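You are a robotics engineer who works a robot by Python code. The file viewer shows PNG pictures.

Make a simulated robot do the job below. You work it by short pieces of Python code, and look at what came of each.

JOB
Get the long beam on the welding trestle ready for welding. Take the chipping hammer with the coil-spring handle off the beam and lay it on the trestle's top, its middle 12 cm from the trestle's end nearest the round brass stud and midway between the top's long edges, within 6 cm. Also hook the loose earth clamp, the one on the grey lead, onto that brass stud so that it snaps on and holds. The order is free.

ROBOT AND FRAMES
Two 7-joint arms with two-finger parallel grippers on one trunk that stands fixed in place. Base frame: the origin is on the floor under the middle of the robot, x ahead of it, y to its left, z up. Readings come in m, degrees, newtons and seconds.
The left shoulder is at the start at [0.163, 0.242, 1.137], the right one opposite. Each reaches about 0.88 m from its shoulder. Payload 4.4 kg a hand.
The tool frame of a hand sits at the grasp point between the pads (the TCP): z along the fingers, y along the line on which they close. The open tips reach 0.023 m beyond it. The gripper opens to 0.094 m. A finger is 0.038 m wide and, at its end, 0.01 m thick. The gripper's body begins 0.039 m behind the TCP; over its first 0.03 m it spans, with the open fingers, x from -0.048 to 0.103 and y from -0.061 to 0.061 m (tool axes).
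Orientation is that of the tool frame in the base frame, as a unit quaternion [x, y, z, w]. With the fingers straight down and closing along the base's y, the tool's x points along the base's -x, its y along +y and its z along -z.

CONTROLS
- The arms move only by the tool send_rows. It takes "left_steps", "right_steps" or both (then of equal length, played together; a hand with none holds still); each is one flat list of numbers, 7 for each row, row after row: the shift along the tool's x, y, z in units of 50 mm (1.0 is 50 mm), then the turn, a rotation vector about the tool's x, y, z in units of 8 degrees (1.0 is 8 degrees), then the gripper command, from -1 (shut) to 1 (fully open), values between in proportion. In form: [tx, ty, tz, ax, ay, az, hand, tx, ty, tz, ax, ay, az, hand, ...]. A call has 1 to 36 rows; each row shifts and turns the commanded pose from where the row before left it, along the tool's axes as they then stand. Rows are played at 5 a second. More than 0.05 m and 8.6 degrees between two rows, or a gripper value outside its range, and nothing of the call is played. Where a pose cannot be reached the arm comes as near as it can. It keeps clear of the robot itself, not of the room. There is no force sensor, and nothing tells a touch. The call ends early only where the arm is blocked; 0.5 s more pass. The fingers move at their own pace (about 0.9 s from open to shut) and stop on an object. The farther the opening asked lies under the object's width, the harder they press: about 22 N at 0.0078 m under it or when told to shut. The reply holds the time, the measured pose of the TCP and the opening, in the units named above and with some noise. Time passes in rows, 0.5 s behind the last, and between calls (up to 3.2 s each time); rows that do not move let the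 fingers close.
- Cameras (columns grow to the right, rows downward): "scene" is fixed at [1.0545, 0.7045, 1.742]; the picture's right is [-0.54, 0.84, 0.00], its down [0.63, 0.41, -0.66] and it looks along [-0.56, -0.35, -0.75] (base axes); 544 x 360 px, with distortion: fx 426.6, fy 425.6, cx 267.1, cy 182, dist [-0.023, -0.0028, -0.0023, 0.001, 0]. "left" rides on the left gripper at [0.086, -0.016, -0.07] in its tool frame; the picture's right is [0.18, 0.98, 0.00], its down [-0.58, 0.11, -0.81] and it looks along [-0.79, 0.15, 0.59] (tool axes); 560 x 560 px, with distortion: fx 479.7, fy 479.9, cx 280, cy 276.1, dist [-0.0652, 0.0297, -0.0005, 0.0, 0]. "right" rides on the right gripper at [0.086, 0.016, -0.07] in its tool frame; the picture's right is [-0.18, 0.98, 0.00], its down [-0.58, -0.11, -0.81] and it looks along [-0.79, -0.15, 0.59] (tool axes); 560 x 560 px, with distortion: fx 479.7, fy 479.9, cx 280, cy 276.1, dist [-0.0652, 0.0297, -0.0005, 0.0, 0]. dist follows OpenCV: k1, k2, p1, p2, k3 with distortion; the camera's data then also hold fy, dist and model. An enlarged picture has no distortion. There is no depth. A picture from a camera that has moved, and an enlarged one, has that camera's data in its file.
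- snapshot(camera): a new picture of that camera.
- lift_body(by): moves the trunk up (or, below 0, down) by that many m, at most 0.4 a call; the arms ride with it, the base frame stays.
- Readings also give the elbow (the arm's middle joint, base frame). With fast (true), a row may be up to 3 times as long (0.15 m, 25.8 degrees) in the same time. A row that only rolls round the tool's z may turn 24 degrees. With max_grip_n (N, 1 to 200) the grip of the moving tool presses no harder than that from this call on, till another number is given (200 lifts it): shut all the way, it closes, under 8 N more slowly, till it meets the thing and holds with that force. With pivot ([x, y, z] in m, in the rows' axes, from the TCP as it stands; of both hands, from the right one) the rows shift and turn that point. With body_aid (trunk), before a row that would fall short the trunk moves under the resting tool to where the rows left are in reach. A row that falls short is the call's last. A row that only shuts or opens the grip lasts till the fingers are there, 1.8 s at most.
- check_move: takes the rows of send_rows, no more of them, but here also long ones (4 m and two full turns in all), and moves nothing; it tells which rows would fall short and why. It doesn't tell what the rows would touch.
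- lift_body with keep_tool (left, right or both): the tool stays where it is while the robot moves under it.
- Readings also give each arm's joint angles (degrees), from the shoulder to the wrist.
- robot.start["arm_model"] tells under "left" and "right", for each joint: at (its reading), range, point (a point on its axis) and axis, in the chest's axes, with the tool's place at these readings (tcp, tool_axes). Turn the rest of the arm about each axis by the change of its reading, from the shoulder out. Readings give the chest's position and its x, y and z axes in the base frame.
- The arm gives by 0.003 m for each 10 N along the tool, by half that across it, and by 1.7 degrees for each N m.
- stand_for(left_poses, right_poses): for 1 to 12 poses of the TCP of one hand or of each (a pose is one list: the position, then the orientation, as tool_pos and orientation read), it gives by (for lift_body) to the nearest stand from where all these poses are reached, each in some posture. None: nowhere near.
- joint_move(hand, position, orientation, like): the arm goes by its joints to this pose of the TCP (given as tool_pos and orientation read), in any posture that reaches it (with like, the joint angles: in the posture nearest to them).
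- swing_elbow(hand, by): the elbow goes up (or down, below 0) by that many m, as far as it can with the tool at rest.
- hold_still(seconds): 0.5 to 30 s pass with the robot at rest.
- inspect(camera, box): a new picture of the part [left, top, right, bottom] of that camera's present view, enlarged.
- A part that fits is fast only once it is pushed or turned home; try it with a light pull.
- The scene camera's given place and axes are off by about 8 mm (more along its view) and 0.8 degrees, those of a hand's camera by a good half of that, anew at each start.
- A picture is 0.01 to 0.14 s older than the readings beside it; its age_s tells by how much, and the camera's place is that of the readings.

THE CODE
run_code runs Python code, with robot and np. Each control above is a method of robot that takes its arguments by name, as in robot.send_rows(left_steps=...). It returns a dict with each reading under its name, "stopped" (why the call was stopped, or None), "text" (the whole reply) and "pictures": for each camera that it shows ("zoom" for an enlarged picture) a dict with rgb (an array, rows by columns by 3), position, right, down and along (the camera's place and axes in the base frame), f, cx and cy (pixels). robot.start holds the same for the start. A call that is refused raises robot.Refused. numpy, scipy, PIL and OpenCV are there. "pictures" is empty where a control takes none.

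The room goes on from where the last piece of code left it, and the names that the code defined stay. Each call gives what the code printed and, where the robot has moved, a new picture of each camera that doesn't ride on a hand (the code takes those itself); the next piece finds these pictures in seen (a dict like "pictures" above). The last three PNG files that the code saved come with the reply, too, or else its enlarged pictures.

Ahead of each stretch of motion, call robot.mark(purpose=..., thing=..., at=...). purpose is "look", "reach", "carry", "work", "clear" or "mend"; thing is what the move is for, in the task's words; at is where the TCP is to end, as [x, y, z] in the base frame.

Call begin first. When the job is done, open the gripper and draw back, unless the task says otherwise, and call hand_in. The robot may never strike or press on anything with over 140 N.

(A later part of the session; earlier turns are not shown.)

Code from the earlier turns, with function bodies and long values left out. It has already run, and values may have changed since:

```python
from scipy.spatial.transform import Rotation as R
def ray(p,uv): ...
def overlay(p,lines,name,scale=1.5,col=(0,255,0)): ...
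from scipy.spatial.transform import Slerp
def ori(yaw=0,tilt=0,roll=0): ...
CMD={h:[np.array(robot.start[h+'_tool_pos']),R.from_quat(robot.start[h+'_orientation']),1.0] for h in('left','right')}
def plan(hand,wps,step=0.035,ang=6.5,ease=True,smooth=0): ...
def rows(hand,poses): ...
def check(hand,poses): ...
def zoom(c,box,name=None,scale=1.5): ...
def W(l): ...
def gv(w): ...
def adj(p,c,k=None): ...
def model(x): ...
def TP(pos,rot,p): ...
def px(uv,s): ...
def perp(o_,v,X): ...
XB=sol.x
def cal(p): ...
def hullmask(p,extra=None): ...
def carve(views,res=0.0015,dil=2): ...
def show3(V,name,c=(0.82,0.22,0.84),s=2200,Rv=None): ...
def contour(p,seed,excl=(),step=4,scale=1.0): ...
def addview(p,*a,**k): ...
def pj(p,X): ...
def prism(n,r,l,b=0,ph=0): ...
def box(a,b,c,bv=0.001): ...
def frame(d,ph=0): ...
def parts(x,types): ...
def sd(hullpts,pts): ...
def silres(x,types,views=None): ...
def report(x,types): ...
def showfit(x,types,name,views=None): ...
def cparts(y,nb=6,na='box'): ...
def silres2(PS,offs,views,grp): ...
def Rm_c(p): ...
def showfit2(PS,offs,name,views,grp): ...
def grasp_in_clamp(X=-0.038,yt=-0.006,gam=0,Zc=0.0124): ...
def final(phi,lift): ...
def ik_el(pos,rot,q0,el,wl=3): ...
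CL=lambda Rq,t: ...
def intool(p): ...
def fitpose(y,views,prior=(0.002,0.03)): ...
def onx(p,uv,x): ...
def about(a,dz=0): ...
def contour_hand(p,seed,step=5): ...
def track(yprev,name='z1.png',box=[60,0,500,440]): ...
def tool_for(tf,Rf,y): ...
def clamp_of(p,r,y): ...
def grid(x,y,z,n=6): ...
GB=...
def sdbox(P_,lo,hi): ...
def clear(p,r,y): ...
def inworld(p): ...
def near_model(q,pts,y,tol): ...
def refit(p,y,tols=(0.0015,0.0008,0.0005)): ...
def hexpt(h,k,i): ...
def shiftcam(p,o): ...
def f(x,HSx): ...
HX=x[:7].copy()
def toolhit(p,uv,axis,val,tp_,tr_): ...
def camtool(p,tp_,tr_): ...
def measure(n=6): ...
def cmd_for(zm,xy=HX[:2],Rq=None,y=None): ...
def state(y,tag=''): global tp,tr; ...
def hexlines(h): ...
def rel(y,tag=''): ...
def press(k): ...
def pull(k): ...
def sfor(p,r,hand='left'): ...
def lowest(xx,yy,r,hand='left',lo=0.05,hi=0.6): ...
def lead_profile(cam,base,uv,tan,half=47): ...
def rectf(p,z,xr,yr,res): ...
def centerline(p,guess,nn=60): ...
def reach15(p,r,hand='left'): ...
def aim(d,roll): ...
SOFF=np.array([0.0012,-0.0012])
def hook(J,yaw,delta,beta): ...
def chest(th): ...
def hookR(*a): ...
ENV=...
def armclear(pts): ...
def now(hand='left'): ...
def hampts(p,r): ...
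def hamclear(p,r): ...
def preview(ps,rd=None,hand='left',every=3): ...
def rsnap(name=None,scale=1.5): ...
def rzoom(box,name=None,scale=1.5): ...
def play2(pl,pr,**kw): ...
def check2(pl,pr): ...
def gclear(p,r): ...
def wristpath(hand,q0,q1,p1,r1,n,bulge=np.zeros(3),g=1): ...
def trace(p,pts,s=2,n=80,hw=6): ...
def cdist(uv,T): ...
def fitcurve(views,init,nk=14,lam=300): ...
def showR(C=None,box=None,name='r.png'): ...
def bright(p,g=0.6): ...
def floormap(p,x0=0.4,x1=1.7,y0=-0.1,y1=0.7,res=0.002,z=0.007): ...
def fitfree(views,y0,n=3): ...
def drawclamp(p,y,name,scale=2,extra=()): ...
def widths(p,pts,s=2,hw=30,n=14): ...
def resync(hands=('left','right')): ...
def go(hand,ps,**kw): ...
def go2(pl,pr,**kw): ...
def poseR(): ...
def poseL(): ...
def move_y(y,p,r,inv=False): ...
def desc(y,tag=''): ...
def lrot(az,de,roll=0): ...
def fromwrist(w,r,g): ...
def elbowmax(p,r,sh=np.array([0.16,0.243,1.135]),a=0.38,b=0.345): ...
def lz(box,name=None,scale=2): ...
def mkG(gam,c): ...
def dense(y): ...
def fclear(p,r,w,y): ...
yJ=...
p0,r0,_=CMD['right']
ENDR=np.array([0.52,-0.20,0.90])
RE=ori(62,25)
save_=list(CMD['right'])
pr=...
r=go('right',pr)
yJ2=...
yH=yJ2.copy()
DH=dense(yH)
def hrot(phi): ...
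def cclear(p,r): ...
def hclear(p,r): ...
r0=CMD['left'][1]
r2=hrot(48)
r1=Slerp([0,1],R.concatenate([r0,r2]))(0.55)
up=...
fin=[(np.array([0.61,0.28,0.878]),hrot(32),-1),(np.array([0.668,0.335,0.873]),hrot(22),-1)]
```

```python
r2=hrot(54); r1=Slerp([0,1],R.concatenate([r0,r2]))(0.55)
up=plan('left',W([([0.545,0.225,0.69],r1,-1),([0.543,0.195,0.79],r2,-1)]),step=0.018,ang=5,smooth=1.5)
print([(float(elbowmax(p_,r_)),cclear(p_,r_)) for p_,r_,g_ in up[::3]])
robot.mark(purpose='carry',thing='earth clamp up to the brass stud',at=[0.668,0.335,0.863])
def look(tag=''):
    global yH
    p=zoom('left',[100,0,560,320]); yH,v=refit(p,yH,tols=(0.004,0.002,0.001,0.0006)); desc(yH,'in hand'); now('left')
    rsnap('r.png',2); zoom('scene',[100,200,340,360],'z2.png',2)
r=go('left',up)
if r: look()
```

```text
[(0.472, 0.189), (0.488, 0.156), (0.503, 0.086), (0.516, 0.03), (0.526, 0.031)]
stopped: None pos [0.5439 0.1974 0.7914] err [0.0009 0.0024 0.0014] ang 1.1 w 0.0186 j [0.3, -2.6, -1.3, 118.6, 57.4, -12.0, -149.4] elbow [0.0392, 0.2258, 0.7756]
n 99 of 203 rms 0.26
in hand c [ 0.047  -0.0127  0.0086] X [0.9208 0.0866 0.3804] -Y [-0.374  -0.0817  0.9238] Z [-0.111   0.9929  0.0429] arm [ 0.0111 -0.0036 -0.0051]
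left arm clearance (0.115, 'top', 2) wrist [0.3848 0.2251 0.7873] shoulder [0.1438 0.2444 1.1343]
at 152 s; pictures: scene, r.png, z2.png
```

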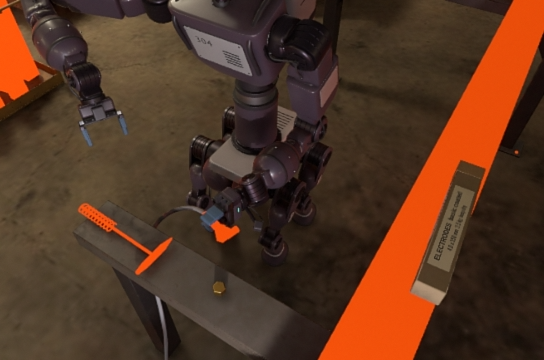

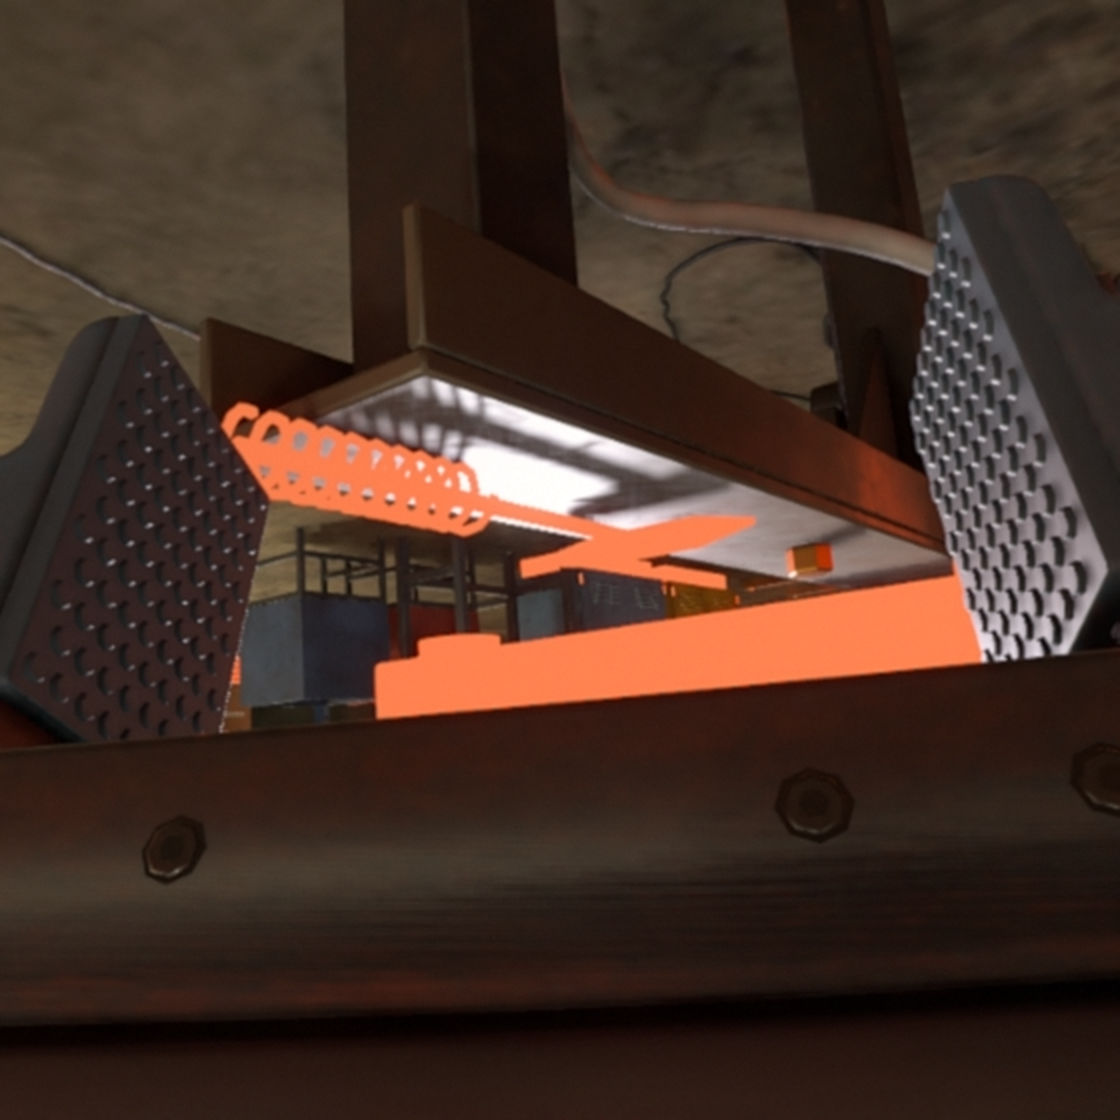

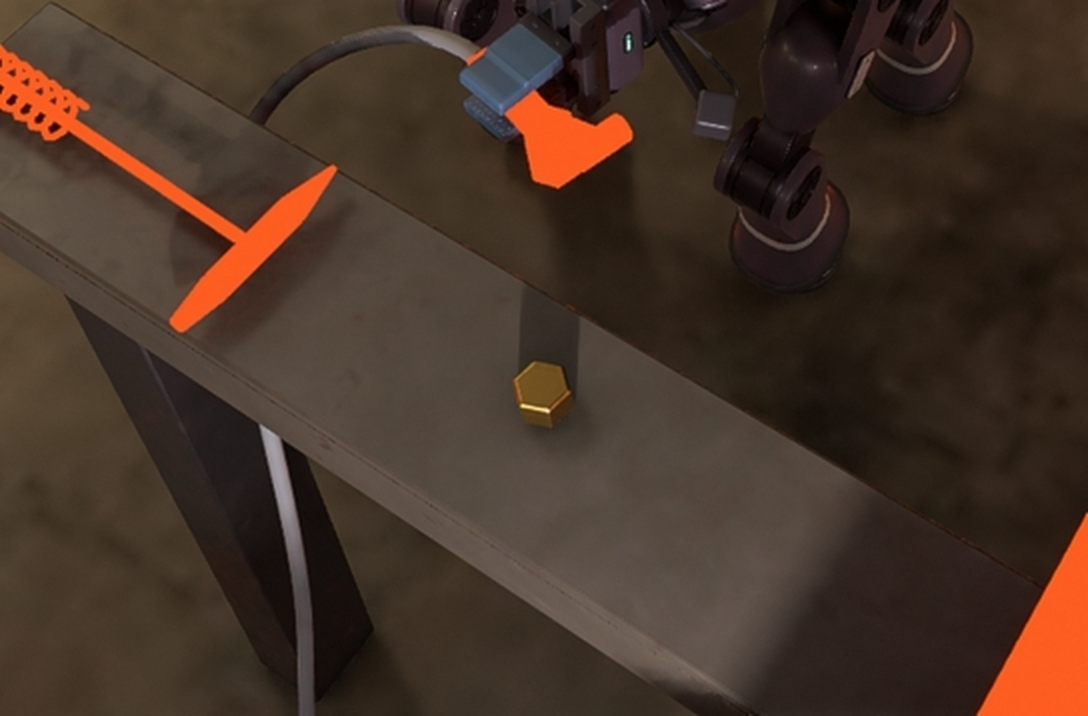

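```python
p=zoom('left',[0,0,560,560]); q=intool(p)
q_,pts=contour_hand(p,(250,100),step=3)
res=[]
for gam in(-25,-10,5,20):
    a0=np.array([0,0,0.002]); Q=R.from_euler('y',gam+25,degrees=True); y=yJ2.copy(); y[:3]=a0+Q.apply(yJ2[:3]-a0); y[3:6]=(Q*R.from_rotvec(yJ2[3:6])).as_rotvec()
    for tol in(0.008,0.004,0.002,0.001): y,d,rms=fitpose(y,[(q,near_model(q,pts,y,tol))],prior=(0.004,0.06))
    n=len(near_model(q,pts,y,0.0005)); desc(y,(n,len(pts),round(rms,2))); res.append((-n,rms,y))
yH=min(res,key=lambda t:t[:2])[2]; drawclamp(q,yH,'z.png'); zoom('scene',[170,190,260,250],'z2.png',2);
```

```text
(197, 197, np.float64(0.09)) c [ 0.0451 -0.0124  0.0067] X [0.9907 0.0064 0.1357] -Y [-0.135  -0.0624  0.9889] Z [-0.0148  0.998   0.0609] arm [ 0.0078 -0.0003  0.0024]
(197, 197, np.float64(0.09)) c [ 0.0451 -0.0124  0.0067] X [0.9907 0.0064 0.1357] -Y [-0.135  -0.0624  0.9889] Z [-0.0148  0.998   0.0609] arm [ 0.0078 -0.0003  0.0024]
(66, 197, np.float64(0.52)) c [ 0.0463 -0.0097 -0.0003] X [ 0.9973 -0.0709 -0.0213] -Y [0.0444 0.3417 0.9388] Z [ 0.0593  0.9371 -0.3439] arm [ 0.0097  0.0046 -0.0038]
(51, 197, np.float64(0.53)) c [ 0.0402 -0.0124 -0.0093] X [0.986  0.167  0.0043] -Y [ 0.0228 -0.1601  0.9868] Z [-0.1655  0.9729  0.1616] arm [ 0.0012 -0.0066 -0.0075]
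at 156 s; pictures: z.png, z2.png
```

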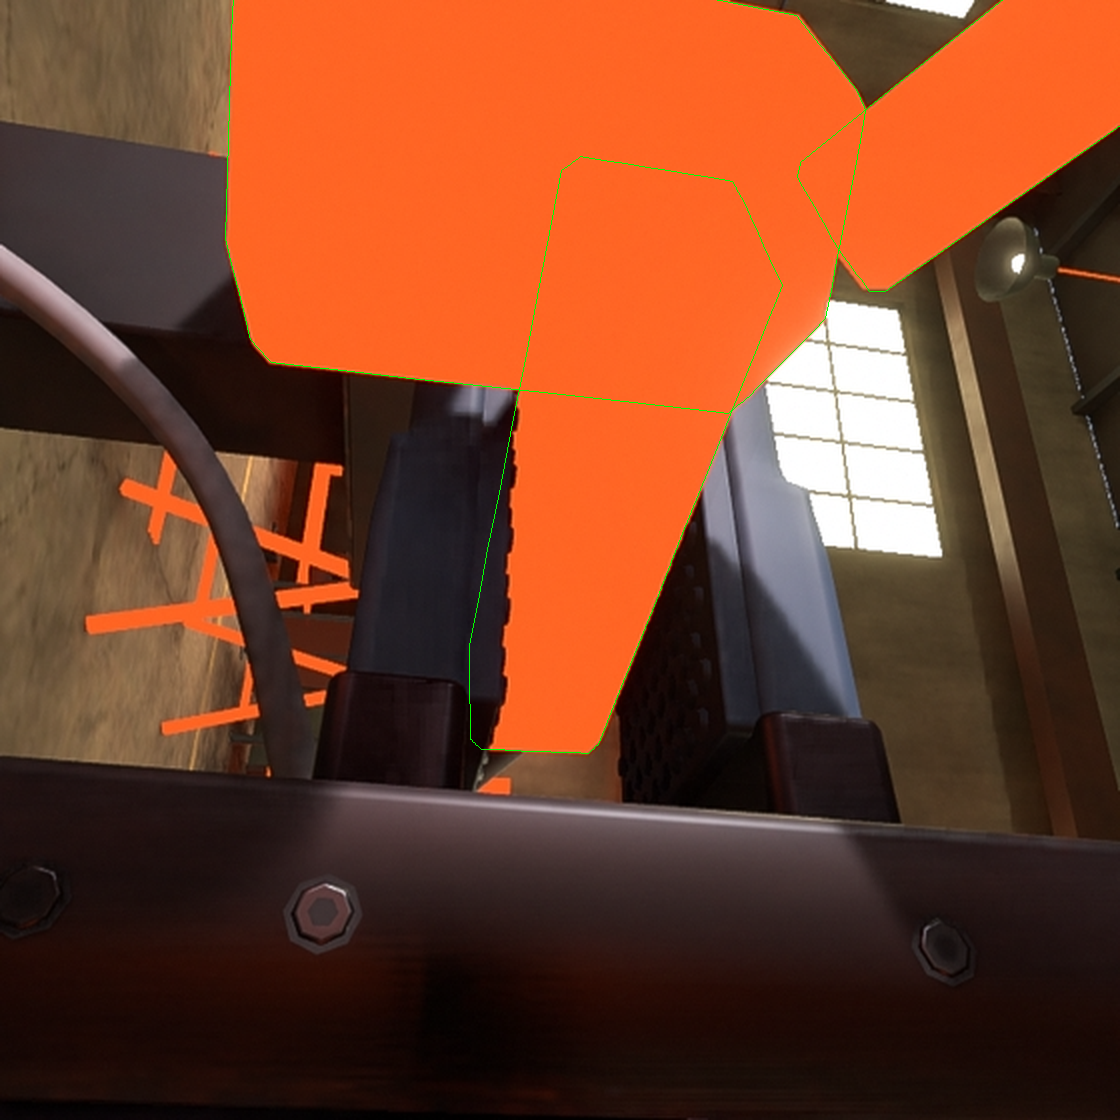

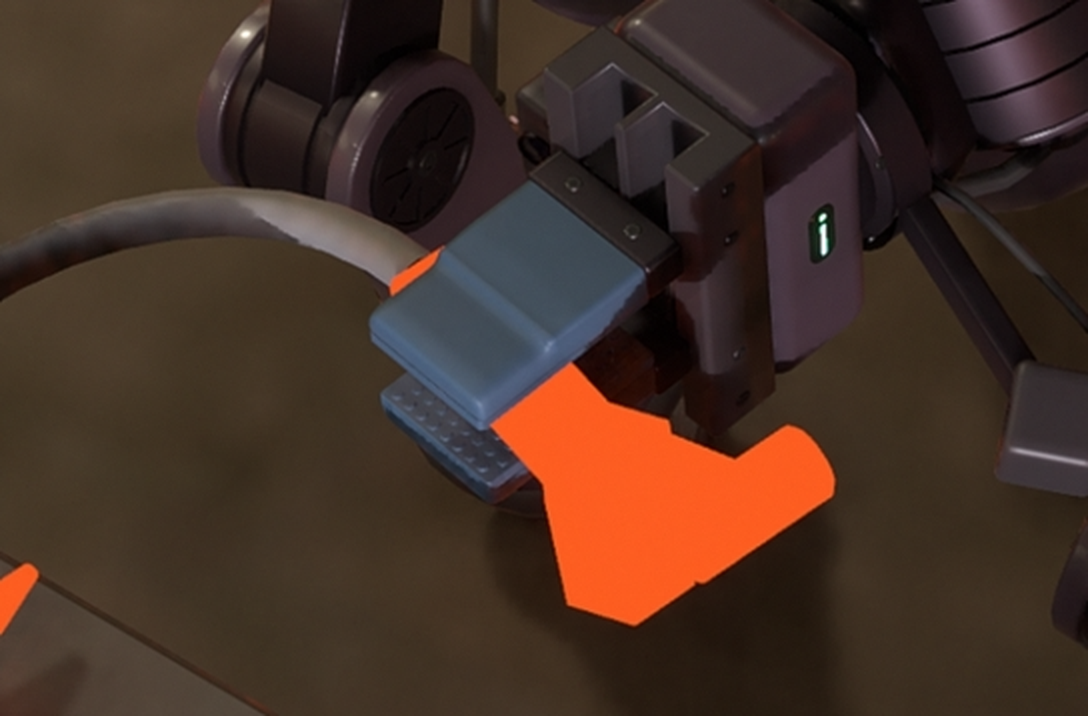

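```python
Sz=shiftcam(cal(zoom('scene',[100,200,340,360],'z.png',2)),SOFF); Rz=rsnap('r.png',2); Lz=adj(zoom('left',[0,0,560,560],'l.png',2),XB,'left')
for yy in(0.055,0.08):
    out=[]
    for uv in[(270,432),(283,490),(298,560),(306,640),(307,712)]:
        o,v=ray(Sz,px(uv,2)); out.append(o+v*(yy-o[1])/v[1])
    print(np.array(out))
TS=np.array([px(u,2) for u in[(468,52),(430,37),(385,36),(335,48),(290,78),(260,113)]])
TR_=np.array([px(u,2) for u in[(925,255),(860,232),(780,220),(700,215),(640,207),(600,185),(578,150)]])
TL=np.array([px(u,2) for u in[(292,770),(268,660),(235,540),(190,440),(120,365),(10,270)]])
tp,tr=measure(); E=tp+tr.apply(yH[:3]+R.from_rotvec(yH[3:6]).apply([-0.075,0,0.0124])); print('end',E)
init=np.array([E,[0.535,0.11,0.78],[0.58,0.07,0.75],[0.65,0.06,0.70],[0.72,0.06,0.60],[0.76,0.06,0.52]])
C2=fitcurve([(Sz,TS),(Rz,TR_),(Lz,TL)],init,nk=9); print(C2[::8]); print(np.linalg.norm(np.diff(C2,axis=0),axis=1).sum())
overlay(Sz,[C2],'z.png',2); overlay(Rz,[C2],'r.png',2); overlay(Lz,[C2],'l.png',2)
```

```text
[[0.7112 0.055  0.4579]
 [0.7209 0.055  0.379 ]
 [0.7342 0.055  0.2762]
 [0.7581 0.055  0.1611]
 [0.7863 0.055  0.059 ]]
[[0.7236 0.08   0.5062]
 [0.7329 0.08   0.4303]
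 [0.7457 0.08   0.3314]
 [0.7687 0.08   0.2207]
 [0.7958 0.08   0.1226]]
end [0.5352 0.1684 0.7895]
[0.76, 0.99, 2.2]
[[0.5232 0.1392 0.7627]
 [0.5238 0.1201 0.761 ]
 [0.5275 0.102  0.7581]
 [0.5341 0.0852 0.7543]
 [0.5432 0.0701 0.7499]
 [0.5549 0.057  0.7454]
 [0.5688 0.0466 0.7405]
 [0.5843 0.0392 0.7352]
 [0.6008 0.0347 0.7291]
 [0.6172 0.0332 0.7219]
 [0.6329 0.0343 0.7131]
 [0.6472 0.0376 0.7025]
 [0.6595 0.0423 0.6899]
 [0.67   0.0483 0.6758]
 [0.6789 0.0556 0.6607]]
0.2736304927446695
at 156 s; pictures: z.png, r.png, l.png
```

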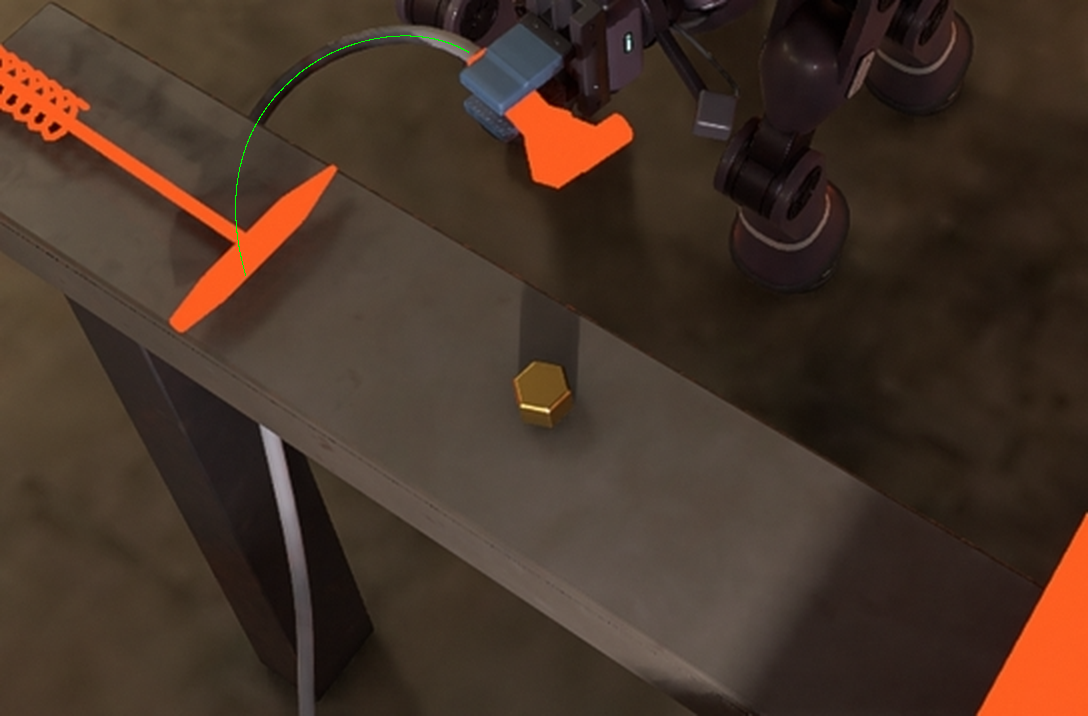

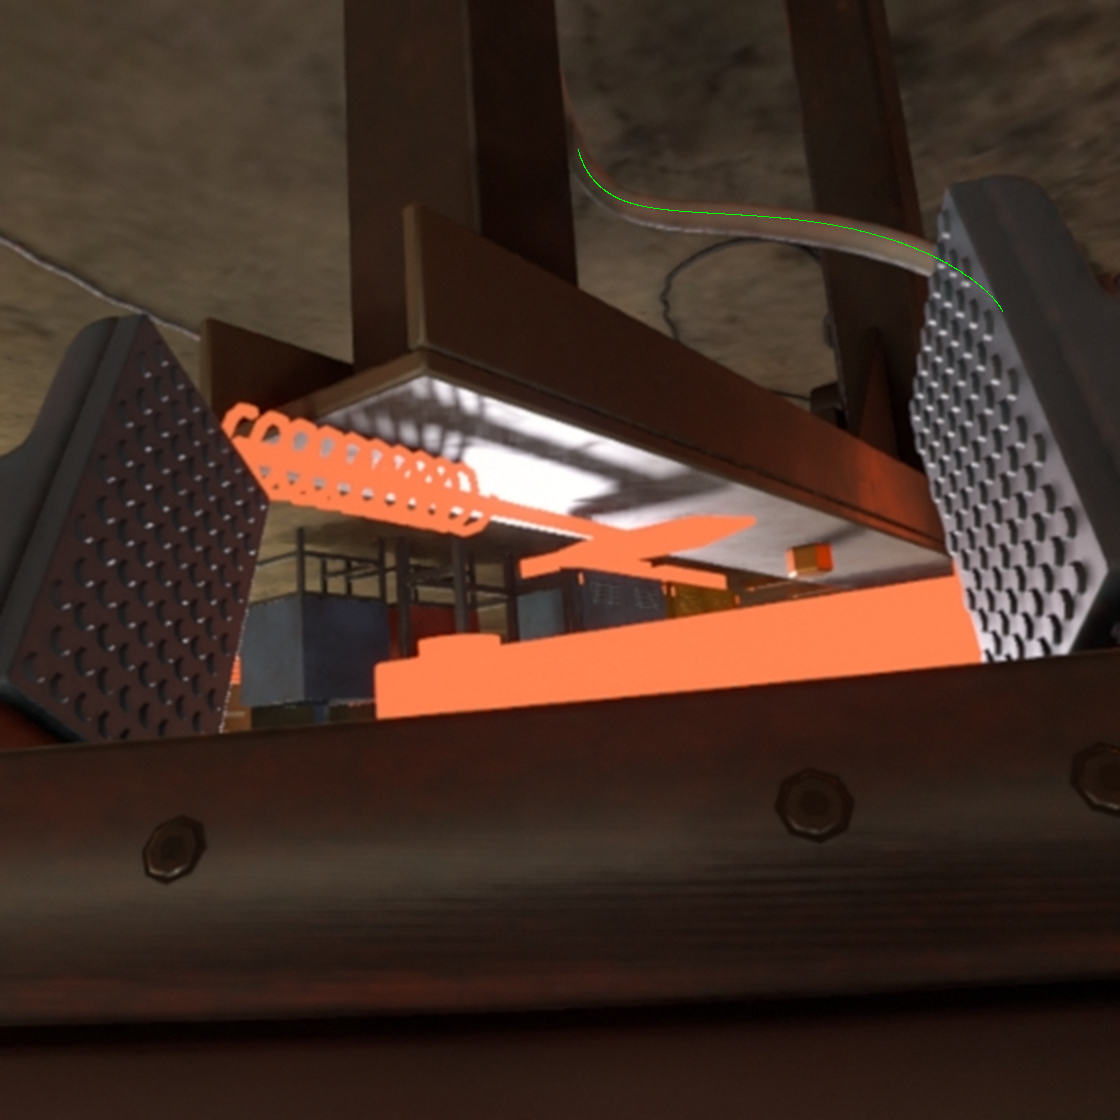

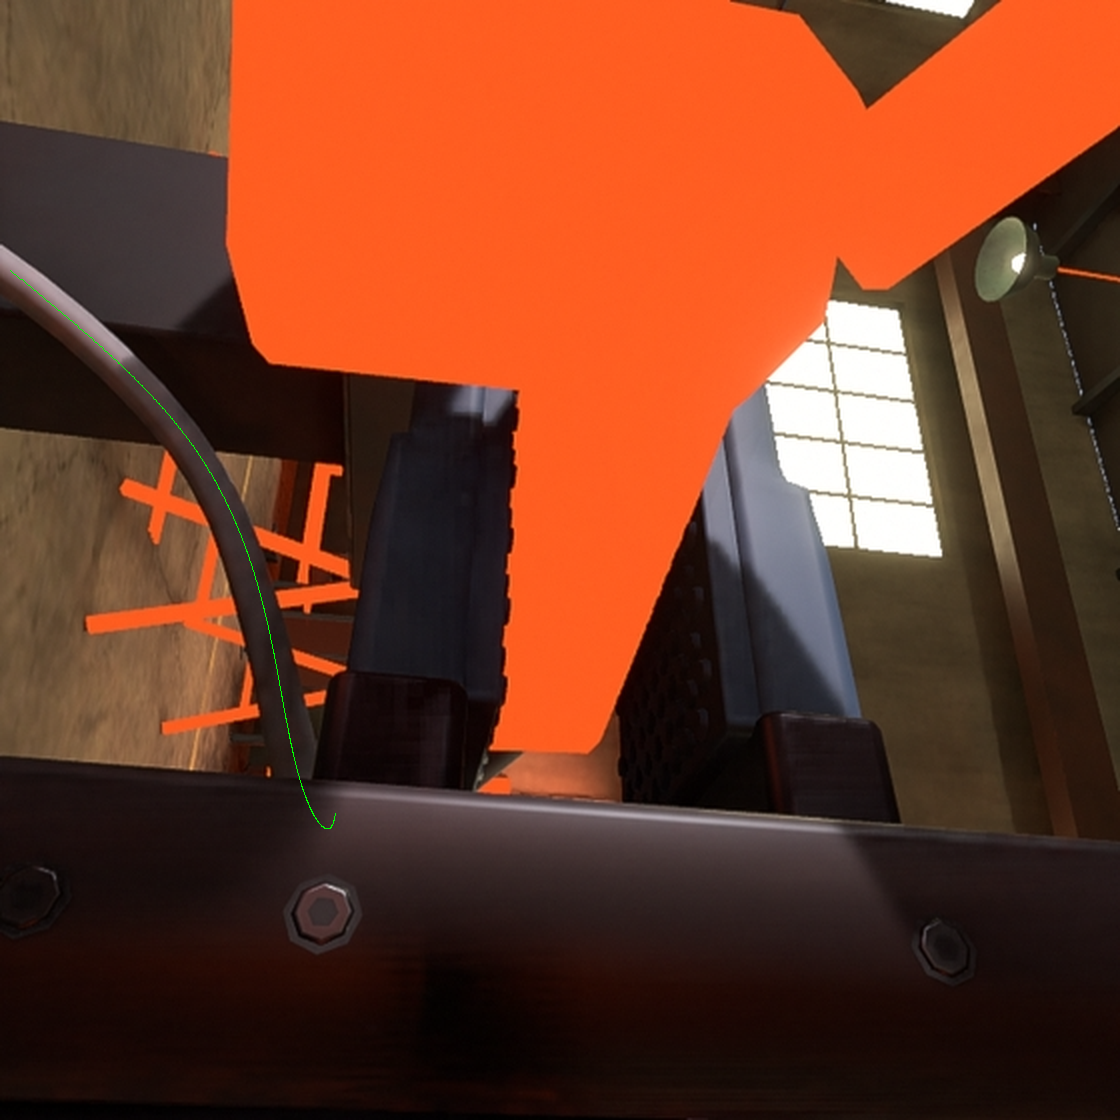

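```python
def hand_az(az,up=0): return lrot(az,-up,90)
print(hand_az(-22,2).as_matrix(), poseL()[1].as_matrix())
DH=dense(yH); off=poseL()[0]-CMD['left'][0]
ps=plan('left',W([([0.565,0.245,0.865],hand_az(-18,2),-1),([0.615,0.30,0.879],hand_az(-32,2),-1)]),step=0.016,ang=4,smooth=1.5)
preview(ps,every=3); print([(float(elbowmax(p_,r_)),cclear(p_,r_),hclear(p_,r_)[0]) for p_,r_,g_ in ps[::2]])
print(robot.check_move(left_steps=rows('left',ps+[(np.array([0.67,0.328,0.875]),hand_az(-48,2),-1),(np.array([0.67,0.328,0.86]),hand_az(-55,2),-1)]))['text'])
def inhand(y,name='z.png'):
    p=zoom('left',[0,0,560,560]); q,pts=contour_hand(p,(250,60),step=3); res=[]
    for dg in(0,-12,12):
        a0=np.array([0,0,0.002]); Q=R.from_euler('y',dg,degrees=True); yy=y.copy(); yy[:3]=a0+Q.apply(y[:3]-a0); yy[3:6]=(Q*R.from_rotvec(y[3:6])).as_rotvec()
        for tol in(0.006,0.003,0.0015,0.0007): yy,d,rms=fitpose(yy,[(q,near_model(q,pts,yy,tol))],prior=(0.004,0.06))
        n=len(near_model(q,pts,yy,0.0004)); res.append((-n,rms,yy))
        if n>0.85*len(pts): break
    n,rms,yy=min(res,key=lambda t:t[:2]); desc(yy,('in hand',-n,len(pts),round(float(rms),2)))
    if name: drawclamp(q,yy,name)
    return yy
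def look():
    global yH
    yH=inhand(yH); now('left'); rsnap('r.png',2); zoom('scene',[100,200,340,360],'z2.png',2)
r=go('left',ps)
if r: look()
```

```text
[[ 0.3746 -0.0324  0.9266]
 [ 0.9272  0.0131 -0.3744]
 [-0.      0.9994  0.0349]] [[ 0.1793 -0.0214  0.9836]
 [ 0.9838  0.008  -0.1792]
 [-0.004   0.9997  0.0224]]
[0.5442 0.1977 0.7941] [   0.   -2.   -1.  119.   58.  -13. -148.] 0.0 [0.0389 0.2307 0.7737] (0.114, 'top', 2) (0.05, 'top')
[0.5539 0.2198 0.8271] [   3.   -1.    4.  123.   57.  -22. -144.] 0.0 [0.0549 0.239  0.7691] (0.104, 'top', 2) (0.03, 'top')
[0.5674 0.2457 0.8604] [   7.    3.    9.  125.   58.  -29. -139.] 0.0 [0.0797 0.2657 0.7643] (0.096, 'top', 2) (0.006, 'top')
[0.5948 0.2777 0.8733] [  11.   14.   12.  120.   73.  -33. -142.] 0.0 [0.1168 0.3366 0.7702] (0.073, 'top', 2) (-0.017, 'top')
[0.615 0.3   0.879] [  15.   19.   15.  115.   85.  -37. -147.] 0.0 [0.1445 0.3678 0.7781] (0.055, 'top', 2) (-0.012, 'top')
[(0.533, 0.064, 0.084), (0.548, 0.071, 0.077), (0.564, 0.064, 0.07), (0.578, 0.055, 0.065), (0.589, 0.041, 0.055), (0.595, 0.032, 0.047), (0.597, 0.033, 0.041)]
every row is in reach
stopped: None pos [0.6144 0.3008 0.8796] err [-0.0006  0.0008  0.0006] ang 0.47 w 0.0197 j [13.9, 22.1, 12.4, 114.8, 86.7, -33.6, -147.8] elbow [0.1391, 0.3847, 0.7813]
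('in hand', 206, 215, 0.14) c [ 0.0454 -0.0123  0.003 ] X [0.998  0.0074 0.0621] -Y [-0.0611 -0.0978  0.9933] Z [-0.0135  0.9952  0.0971] arm [ 0.0078 -0.0002  0.0019]
left arm clearance (0.056, 'top', 2) wrist [0.4765 0.3855 0.8725] shoulder [0.1488 0.2441 1.1333]
at 159 s; pictures: scene, z.png, r.png, z2.png
```

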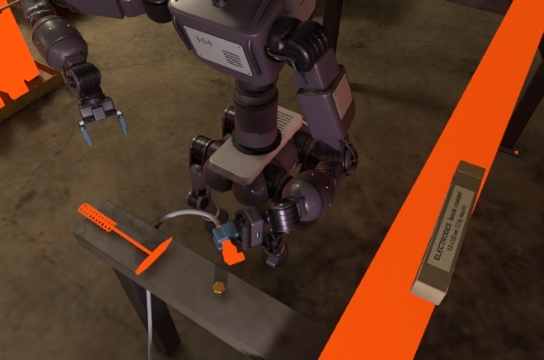

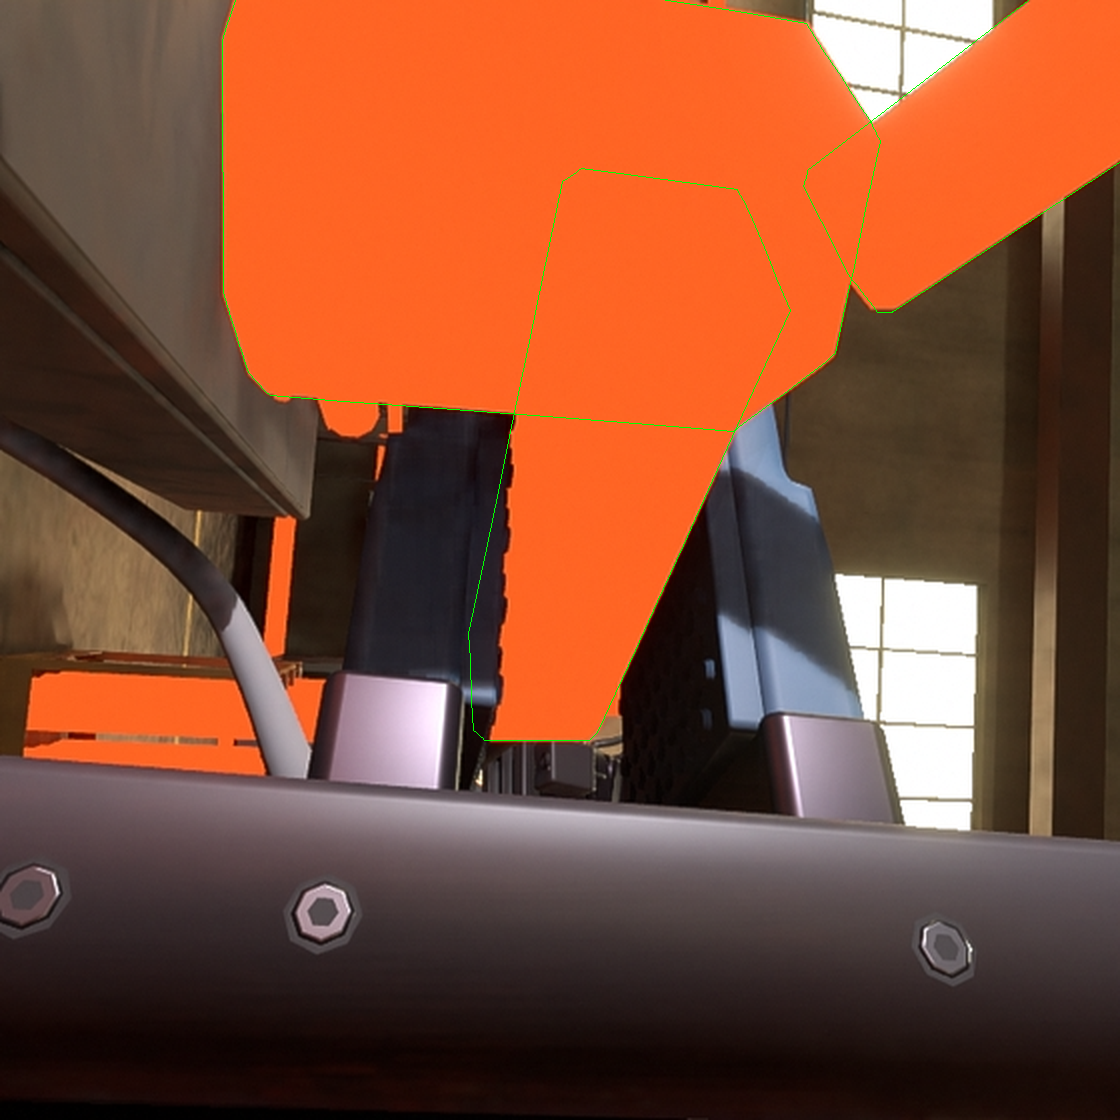

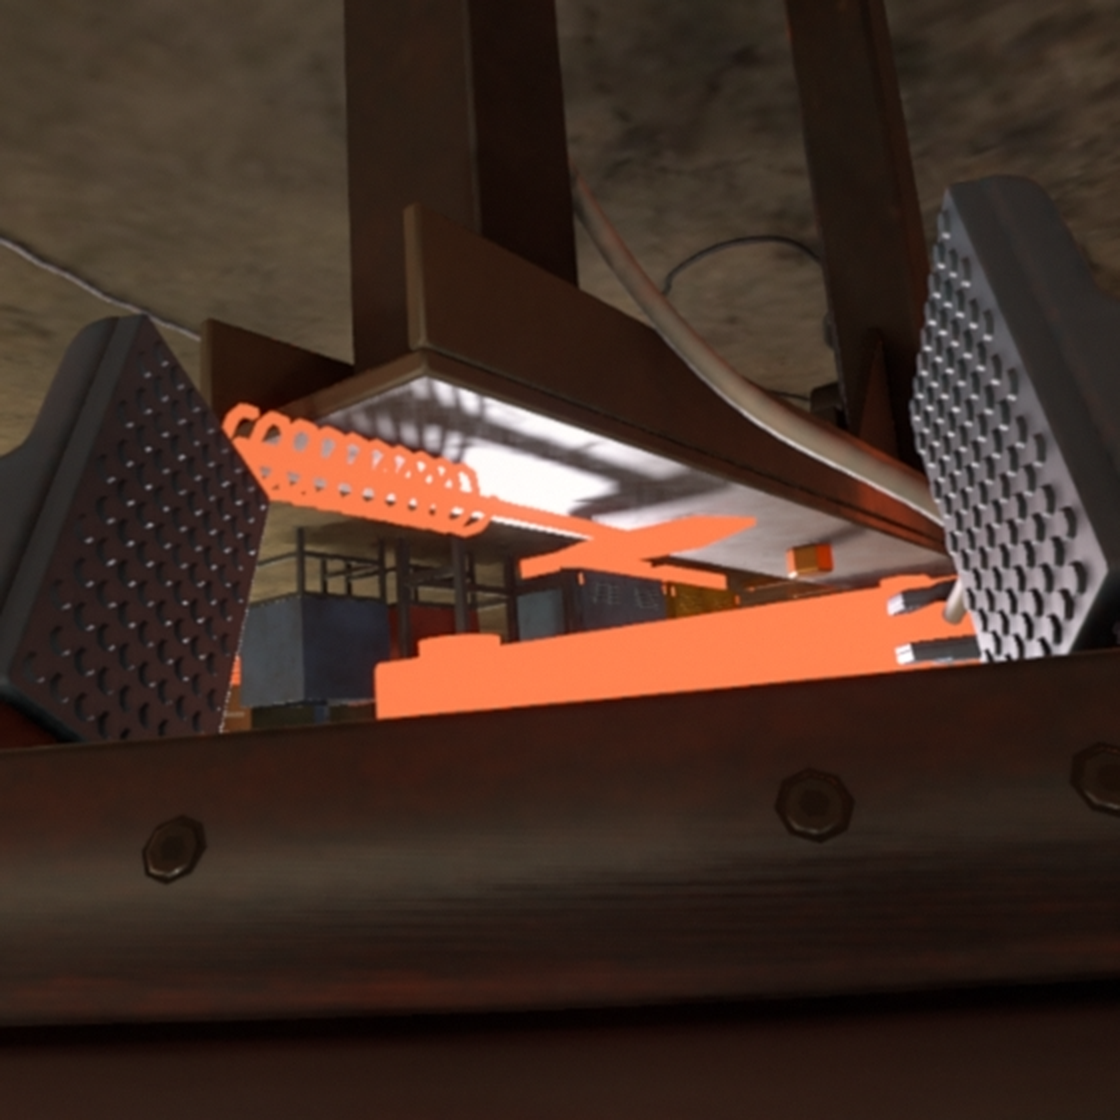

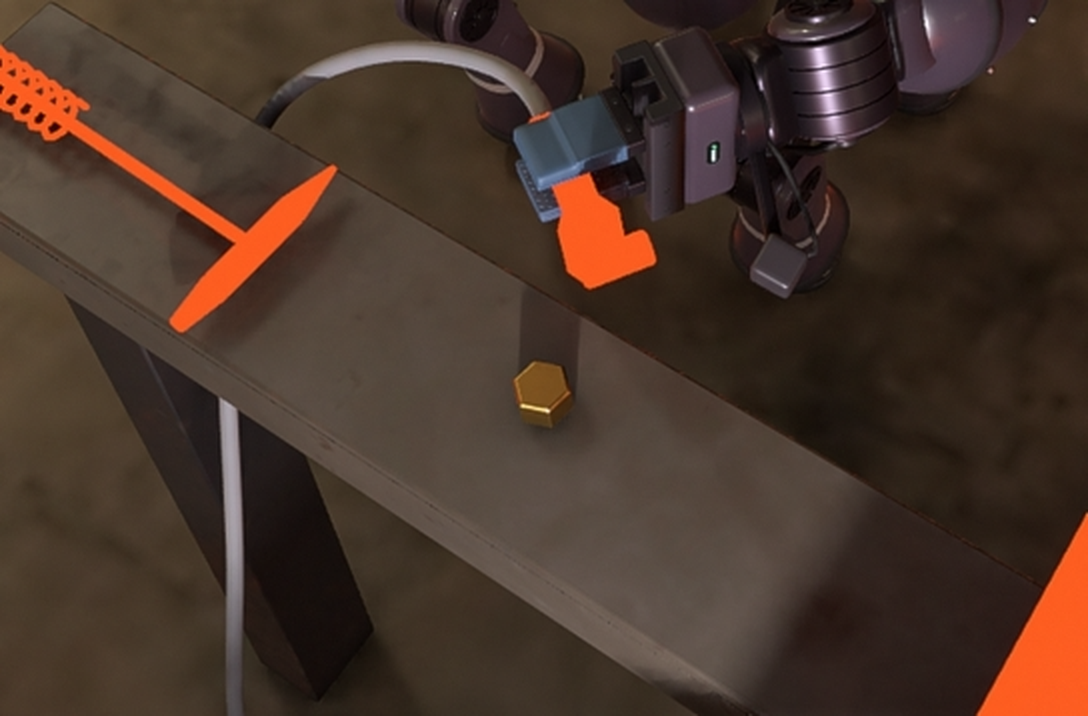

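```python
def where(y):
    global tp,tr
    tp,tr=measure(); t,Rq=clamp_of(tp,tr,y); m=t+Rq.apply([0,0,-0.0225])
    print('mouth-stud mm',(m-HX[:3])*1000,'axis',Rq.apply([0,0,1]),'phi',round(np.degrees(np.arctan2(*Rq.apply([1,0,0])[1::-1])),1),'rail bottom',round((tp+tr.apply([0.025,-0.046,-0.04]))[2],4),round((tp+tr.apply([0.025,-0.046,-0.04]))[0],4)); return m,Rq
m,Rq=where(yH); print(tp,poseL()[0],CMD['left'][0],np.degrees((tr*CMD['left'][1].inv()).as_rotvec()))
def retarget(y,mouth,rnew):
    """command that puts the socket mouth at `mouth` with the commanded hand rotation rnew"""
    dR_=CMD['left'][1]*tr.inv(); dP_=CMD['left'][0]-tp; mt=y[:3]+R.from_rotvec(y[3:6]).apply([0,0,-0.0225])
    return np.array(mouth)-(dR_.inv()*rnew).apply(mt)+dP_
rn=hand_az(-31,2.5); pn=retarget(yH,HX[:3]+[0,0,0.009],rn); print(pn)
ps=plan('left',W([(pn+[0,0,0.003],rn,-1),(pn,rn,-1)]),step=0.014,ang=4,smooth=1)
robot.mark(purpose='carry',thing='earth clamp onto the brass stud',at=[float(v) for v in pn-[0,0,0.009]])
r=go('left',ps)
if r: look(); where(yH)
```

```text
mouth-stud mm [-69.9355 -12.3479  16.8933] axis [ 0.0382 -0.0437  0.9983] phi 54.7 rail bottom 0.8315 0.5957
[0.6148 0.3001 0.879 ] [0.6144 0.3008 0.8796] [0.615 0.3   0.879] [-0.0347 -0.4414  0.2506]
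[0.6853 0.3121 0.8711]
stopped: None pos [0.6852 0.3119 0.8731] err [-0.0001 -0.0002  0.002 ] ang 0.8 w 0.0181 j [23.7, 22.8, 12.6, 102.4, 90.7, -34.2, -153.1] elbow [0.2079, 0.3858, 0.79]
('in hand', 174, 288, 0.19) c [ 0.0447 -0.0125  0.0086] X [ 0.9868 -0.0173  0.1608] -Y [-0.1608 -0.0004  0.987 ] Z [0.017  0.9999 0.0032] arm [0.0079 0.0006 0.0026]
left arm clearance (0.003, 'top', 2) wrist [0.5464 0.396  0.8636] shoulder [0.1523 0.2437 1.1331]
mouth-stud mm [ 7.0192 -7.1617 10.4567] axis [-0.0387  0.0402  0.9984] phi 49.5 rail bottom 0.8243 0.667
at 161 s; pictures: scene, z.png, r.png, z2.png
```

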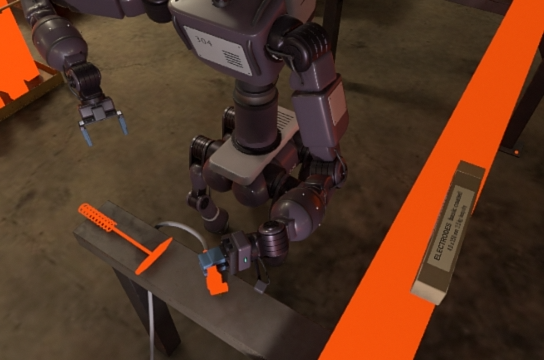

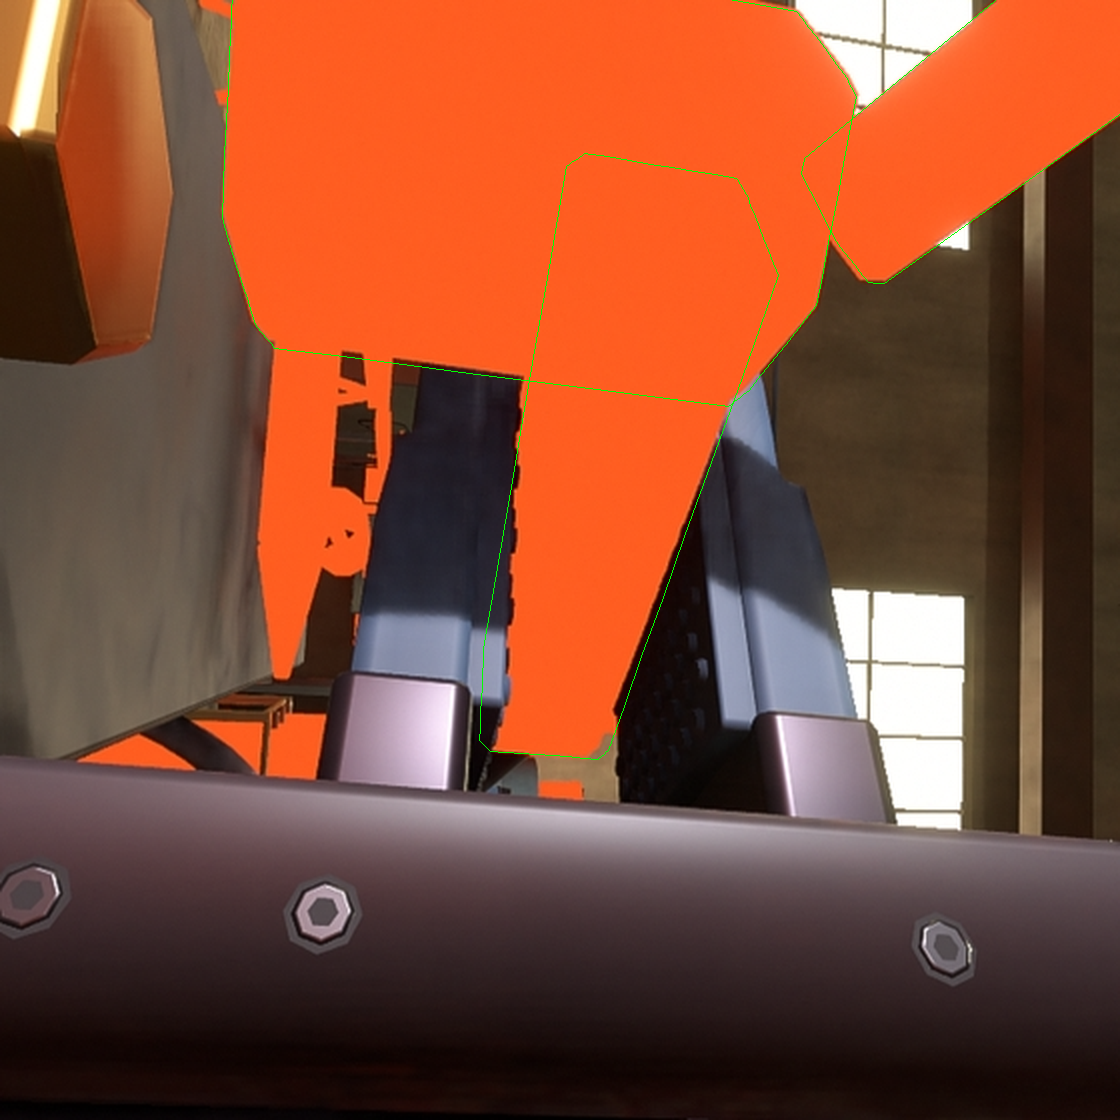

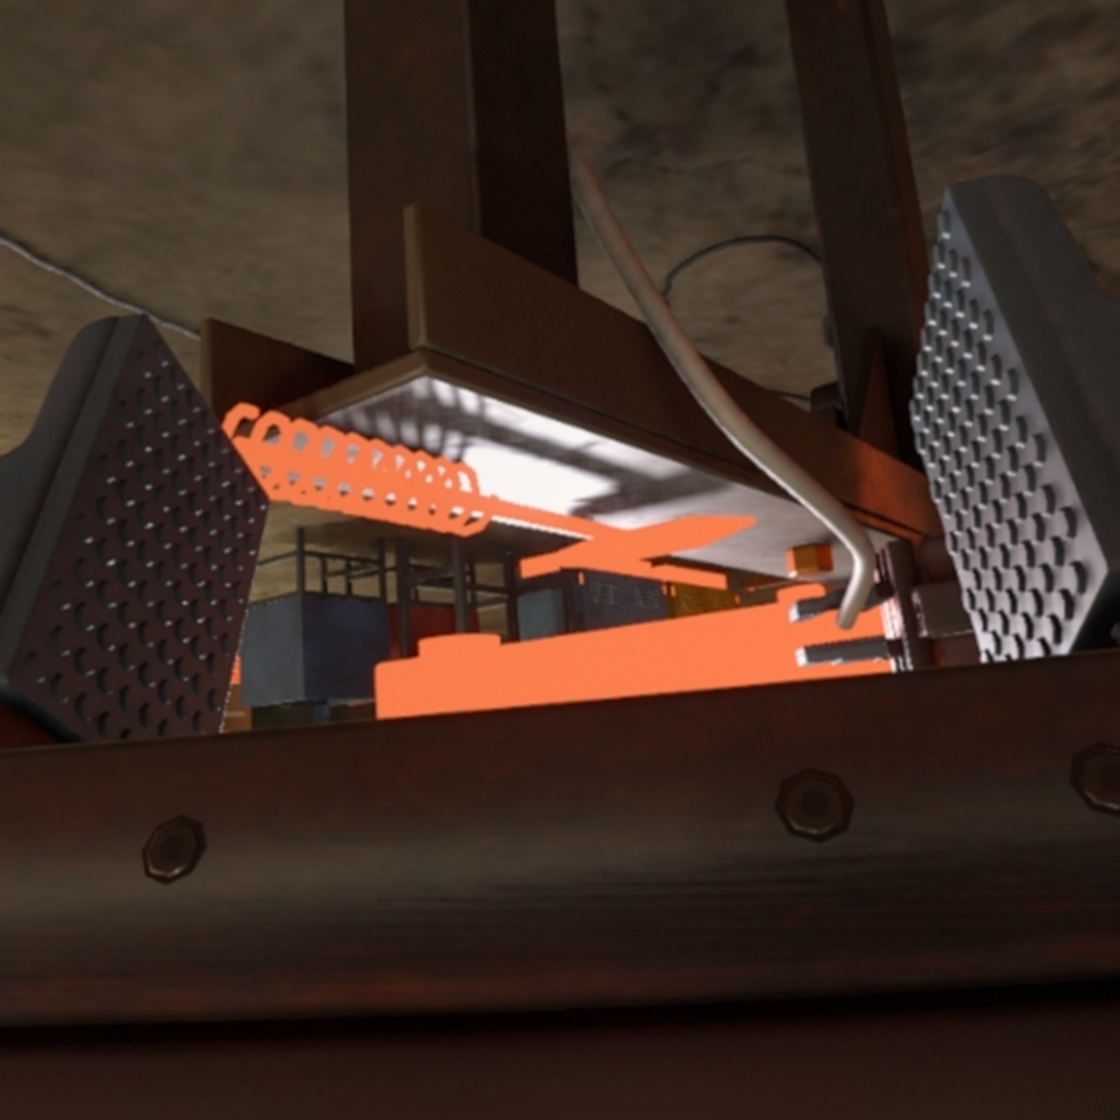

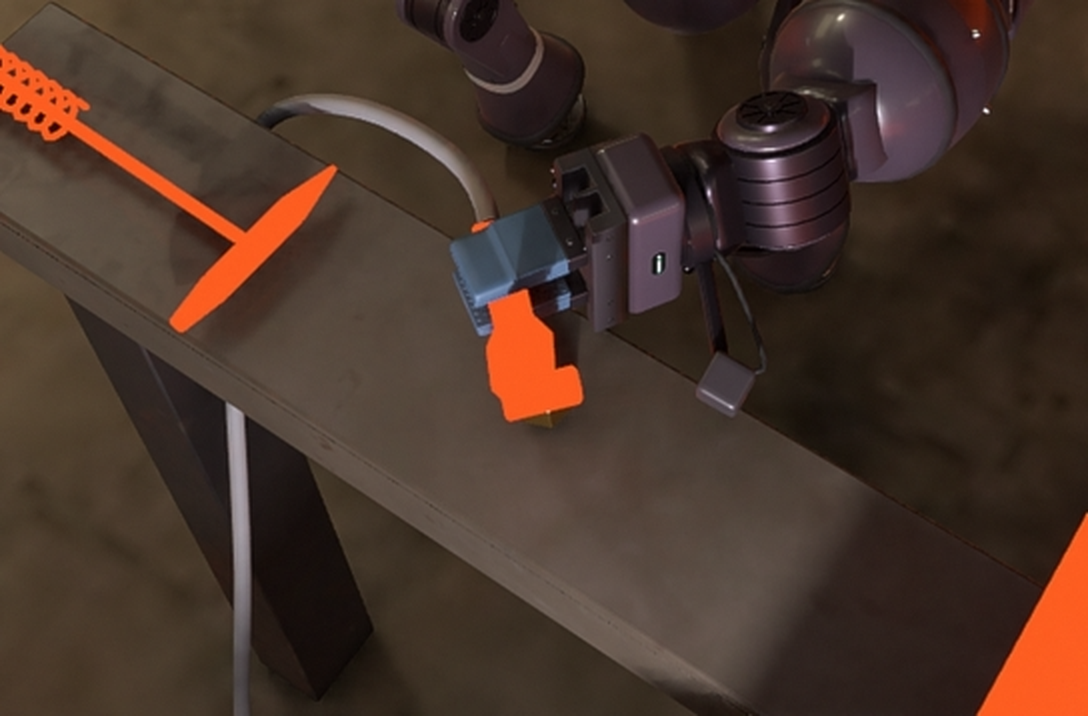

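```python
def inhand2(y,name='z.png'):
    p=zoom('left',[0,0,560,560]); q,pts=contour_hand(p,(250,60),step=2)
    pts=pts[~((pts[:,0]<197)&(pts[:,1]>150))&~((pts[:,0]<122)&(pts[:,1]<60))&~((pts[:,0]>245)&(pts[:,0]<298)&(pts[:,1]>382))]
    res=[]
    for dx in(0,1.5,3):
        yy=y.copy(); yy[3:6]=(R.from_euler('x',dx,degrees=True)*R.from_rotvec(y[3:6])).as_rotvec()
        for tol in(0.002,0.001,0.0006,0.0004): yy,d,rms=fitpose(yy,[(q,near_model(q,pts,yy,tol))],prior=(0.004,0.06))
        n=len(near_model(q,pts,yy,0.00025)); res.append((-n,rms,yy))
    n,rms,yy=min(res,key=lambda t:t[:2]); desc(yy,('in hand',-n,len(pts),round(float(rms),2)))
    if name: drawclamp(q,yy,name,extra=[tr.inv().apply(np.array(l)-tp) for l in hexlines(HX)])
    return yy
tp,tr=measure(); yH=inhand2(yH); m,Rq=where(yH)
Zst=zoom('left',[0,0,200,200]); overlay(inworld(Zst),hexlines(HX),'z2.png',2)
rzoom([360,250,460,350],'r.png',2);
```

```text
('in hand', 222, 229, 0.1) c [ 0.045  -0.0126  0.0088] X [0.9861 0.003  0.1662] -Y [-0.1661 -0.0099  0.9861] Z [-0.0046  0.9999  0.0093] arm [ 0.008  -0.0003  0.0026]
mouth-stud mm [ 7.4604 -6.5238 10.3649] axis [-0.0447  0.0186  0.9988] phi 49.3 rail bottom 0.8243 0.667
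at 161 s; pictures: z.png, z2.png, r.png
```

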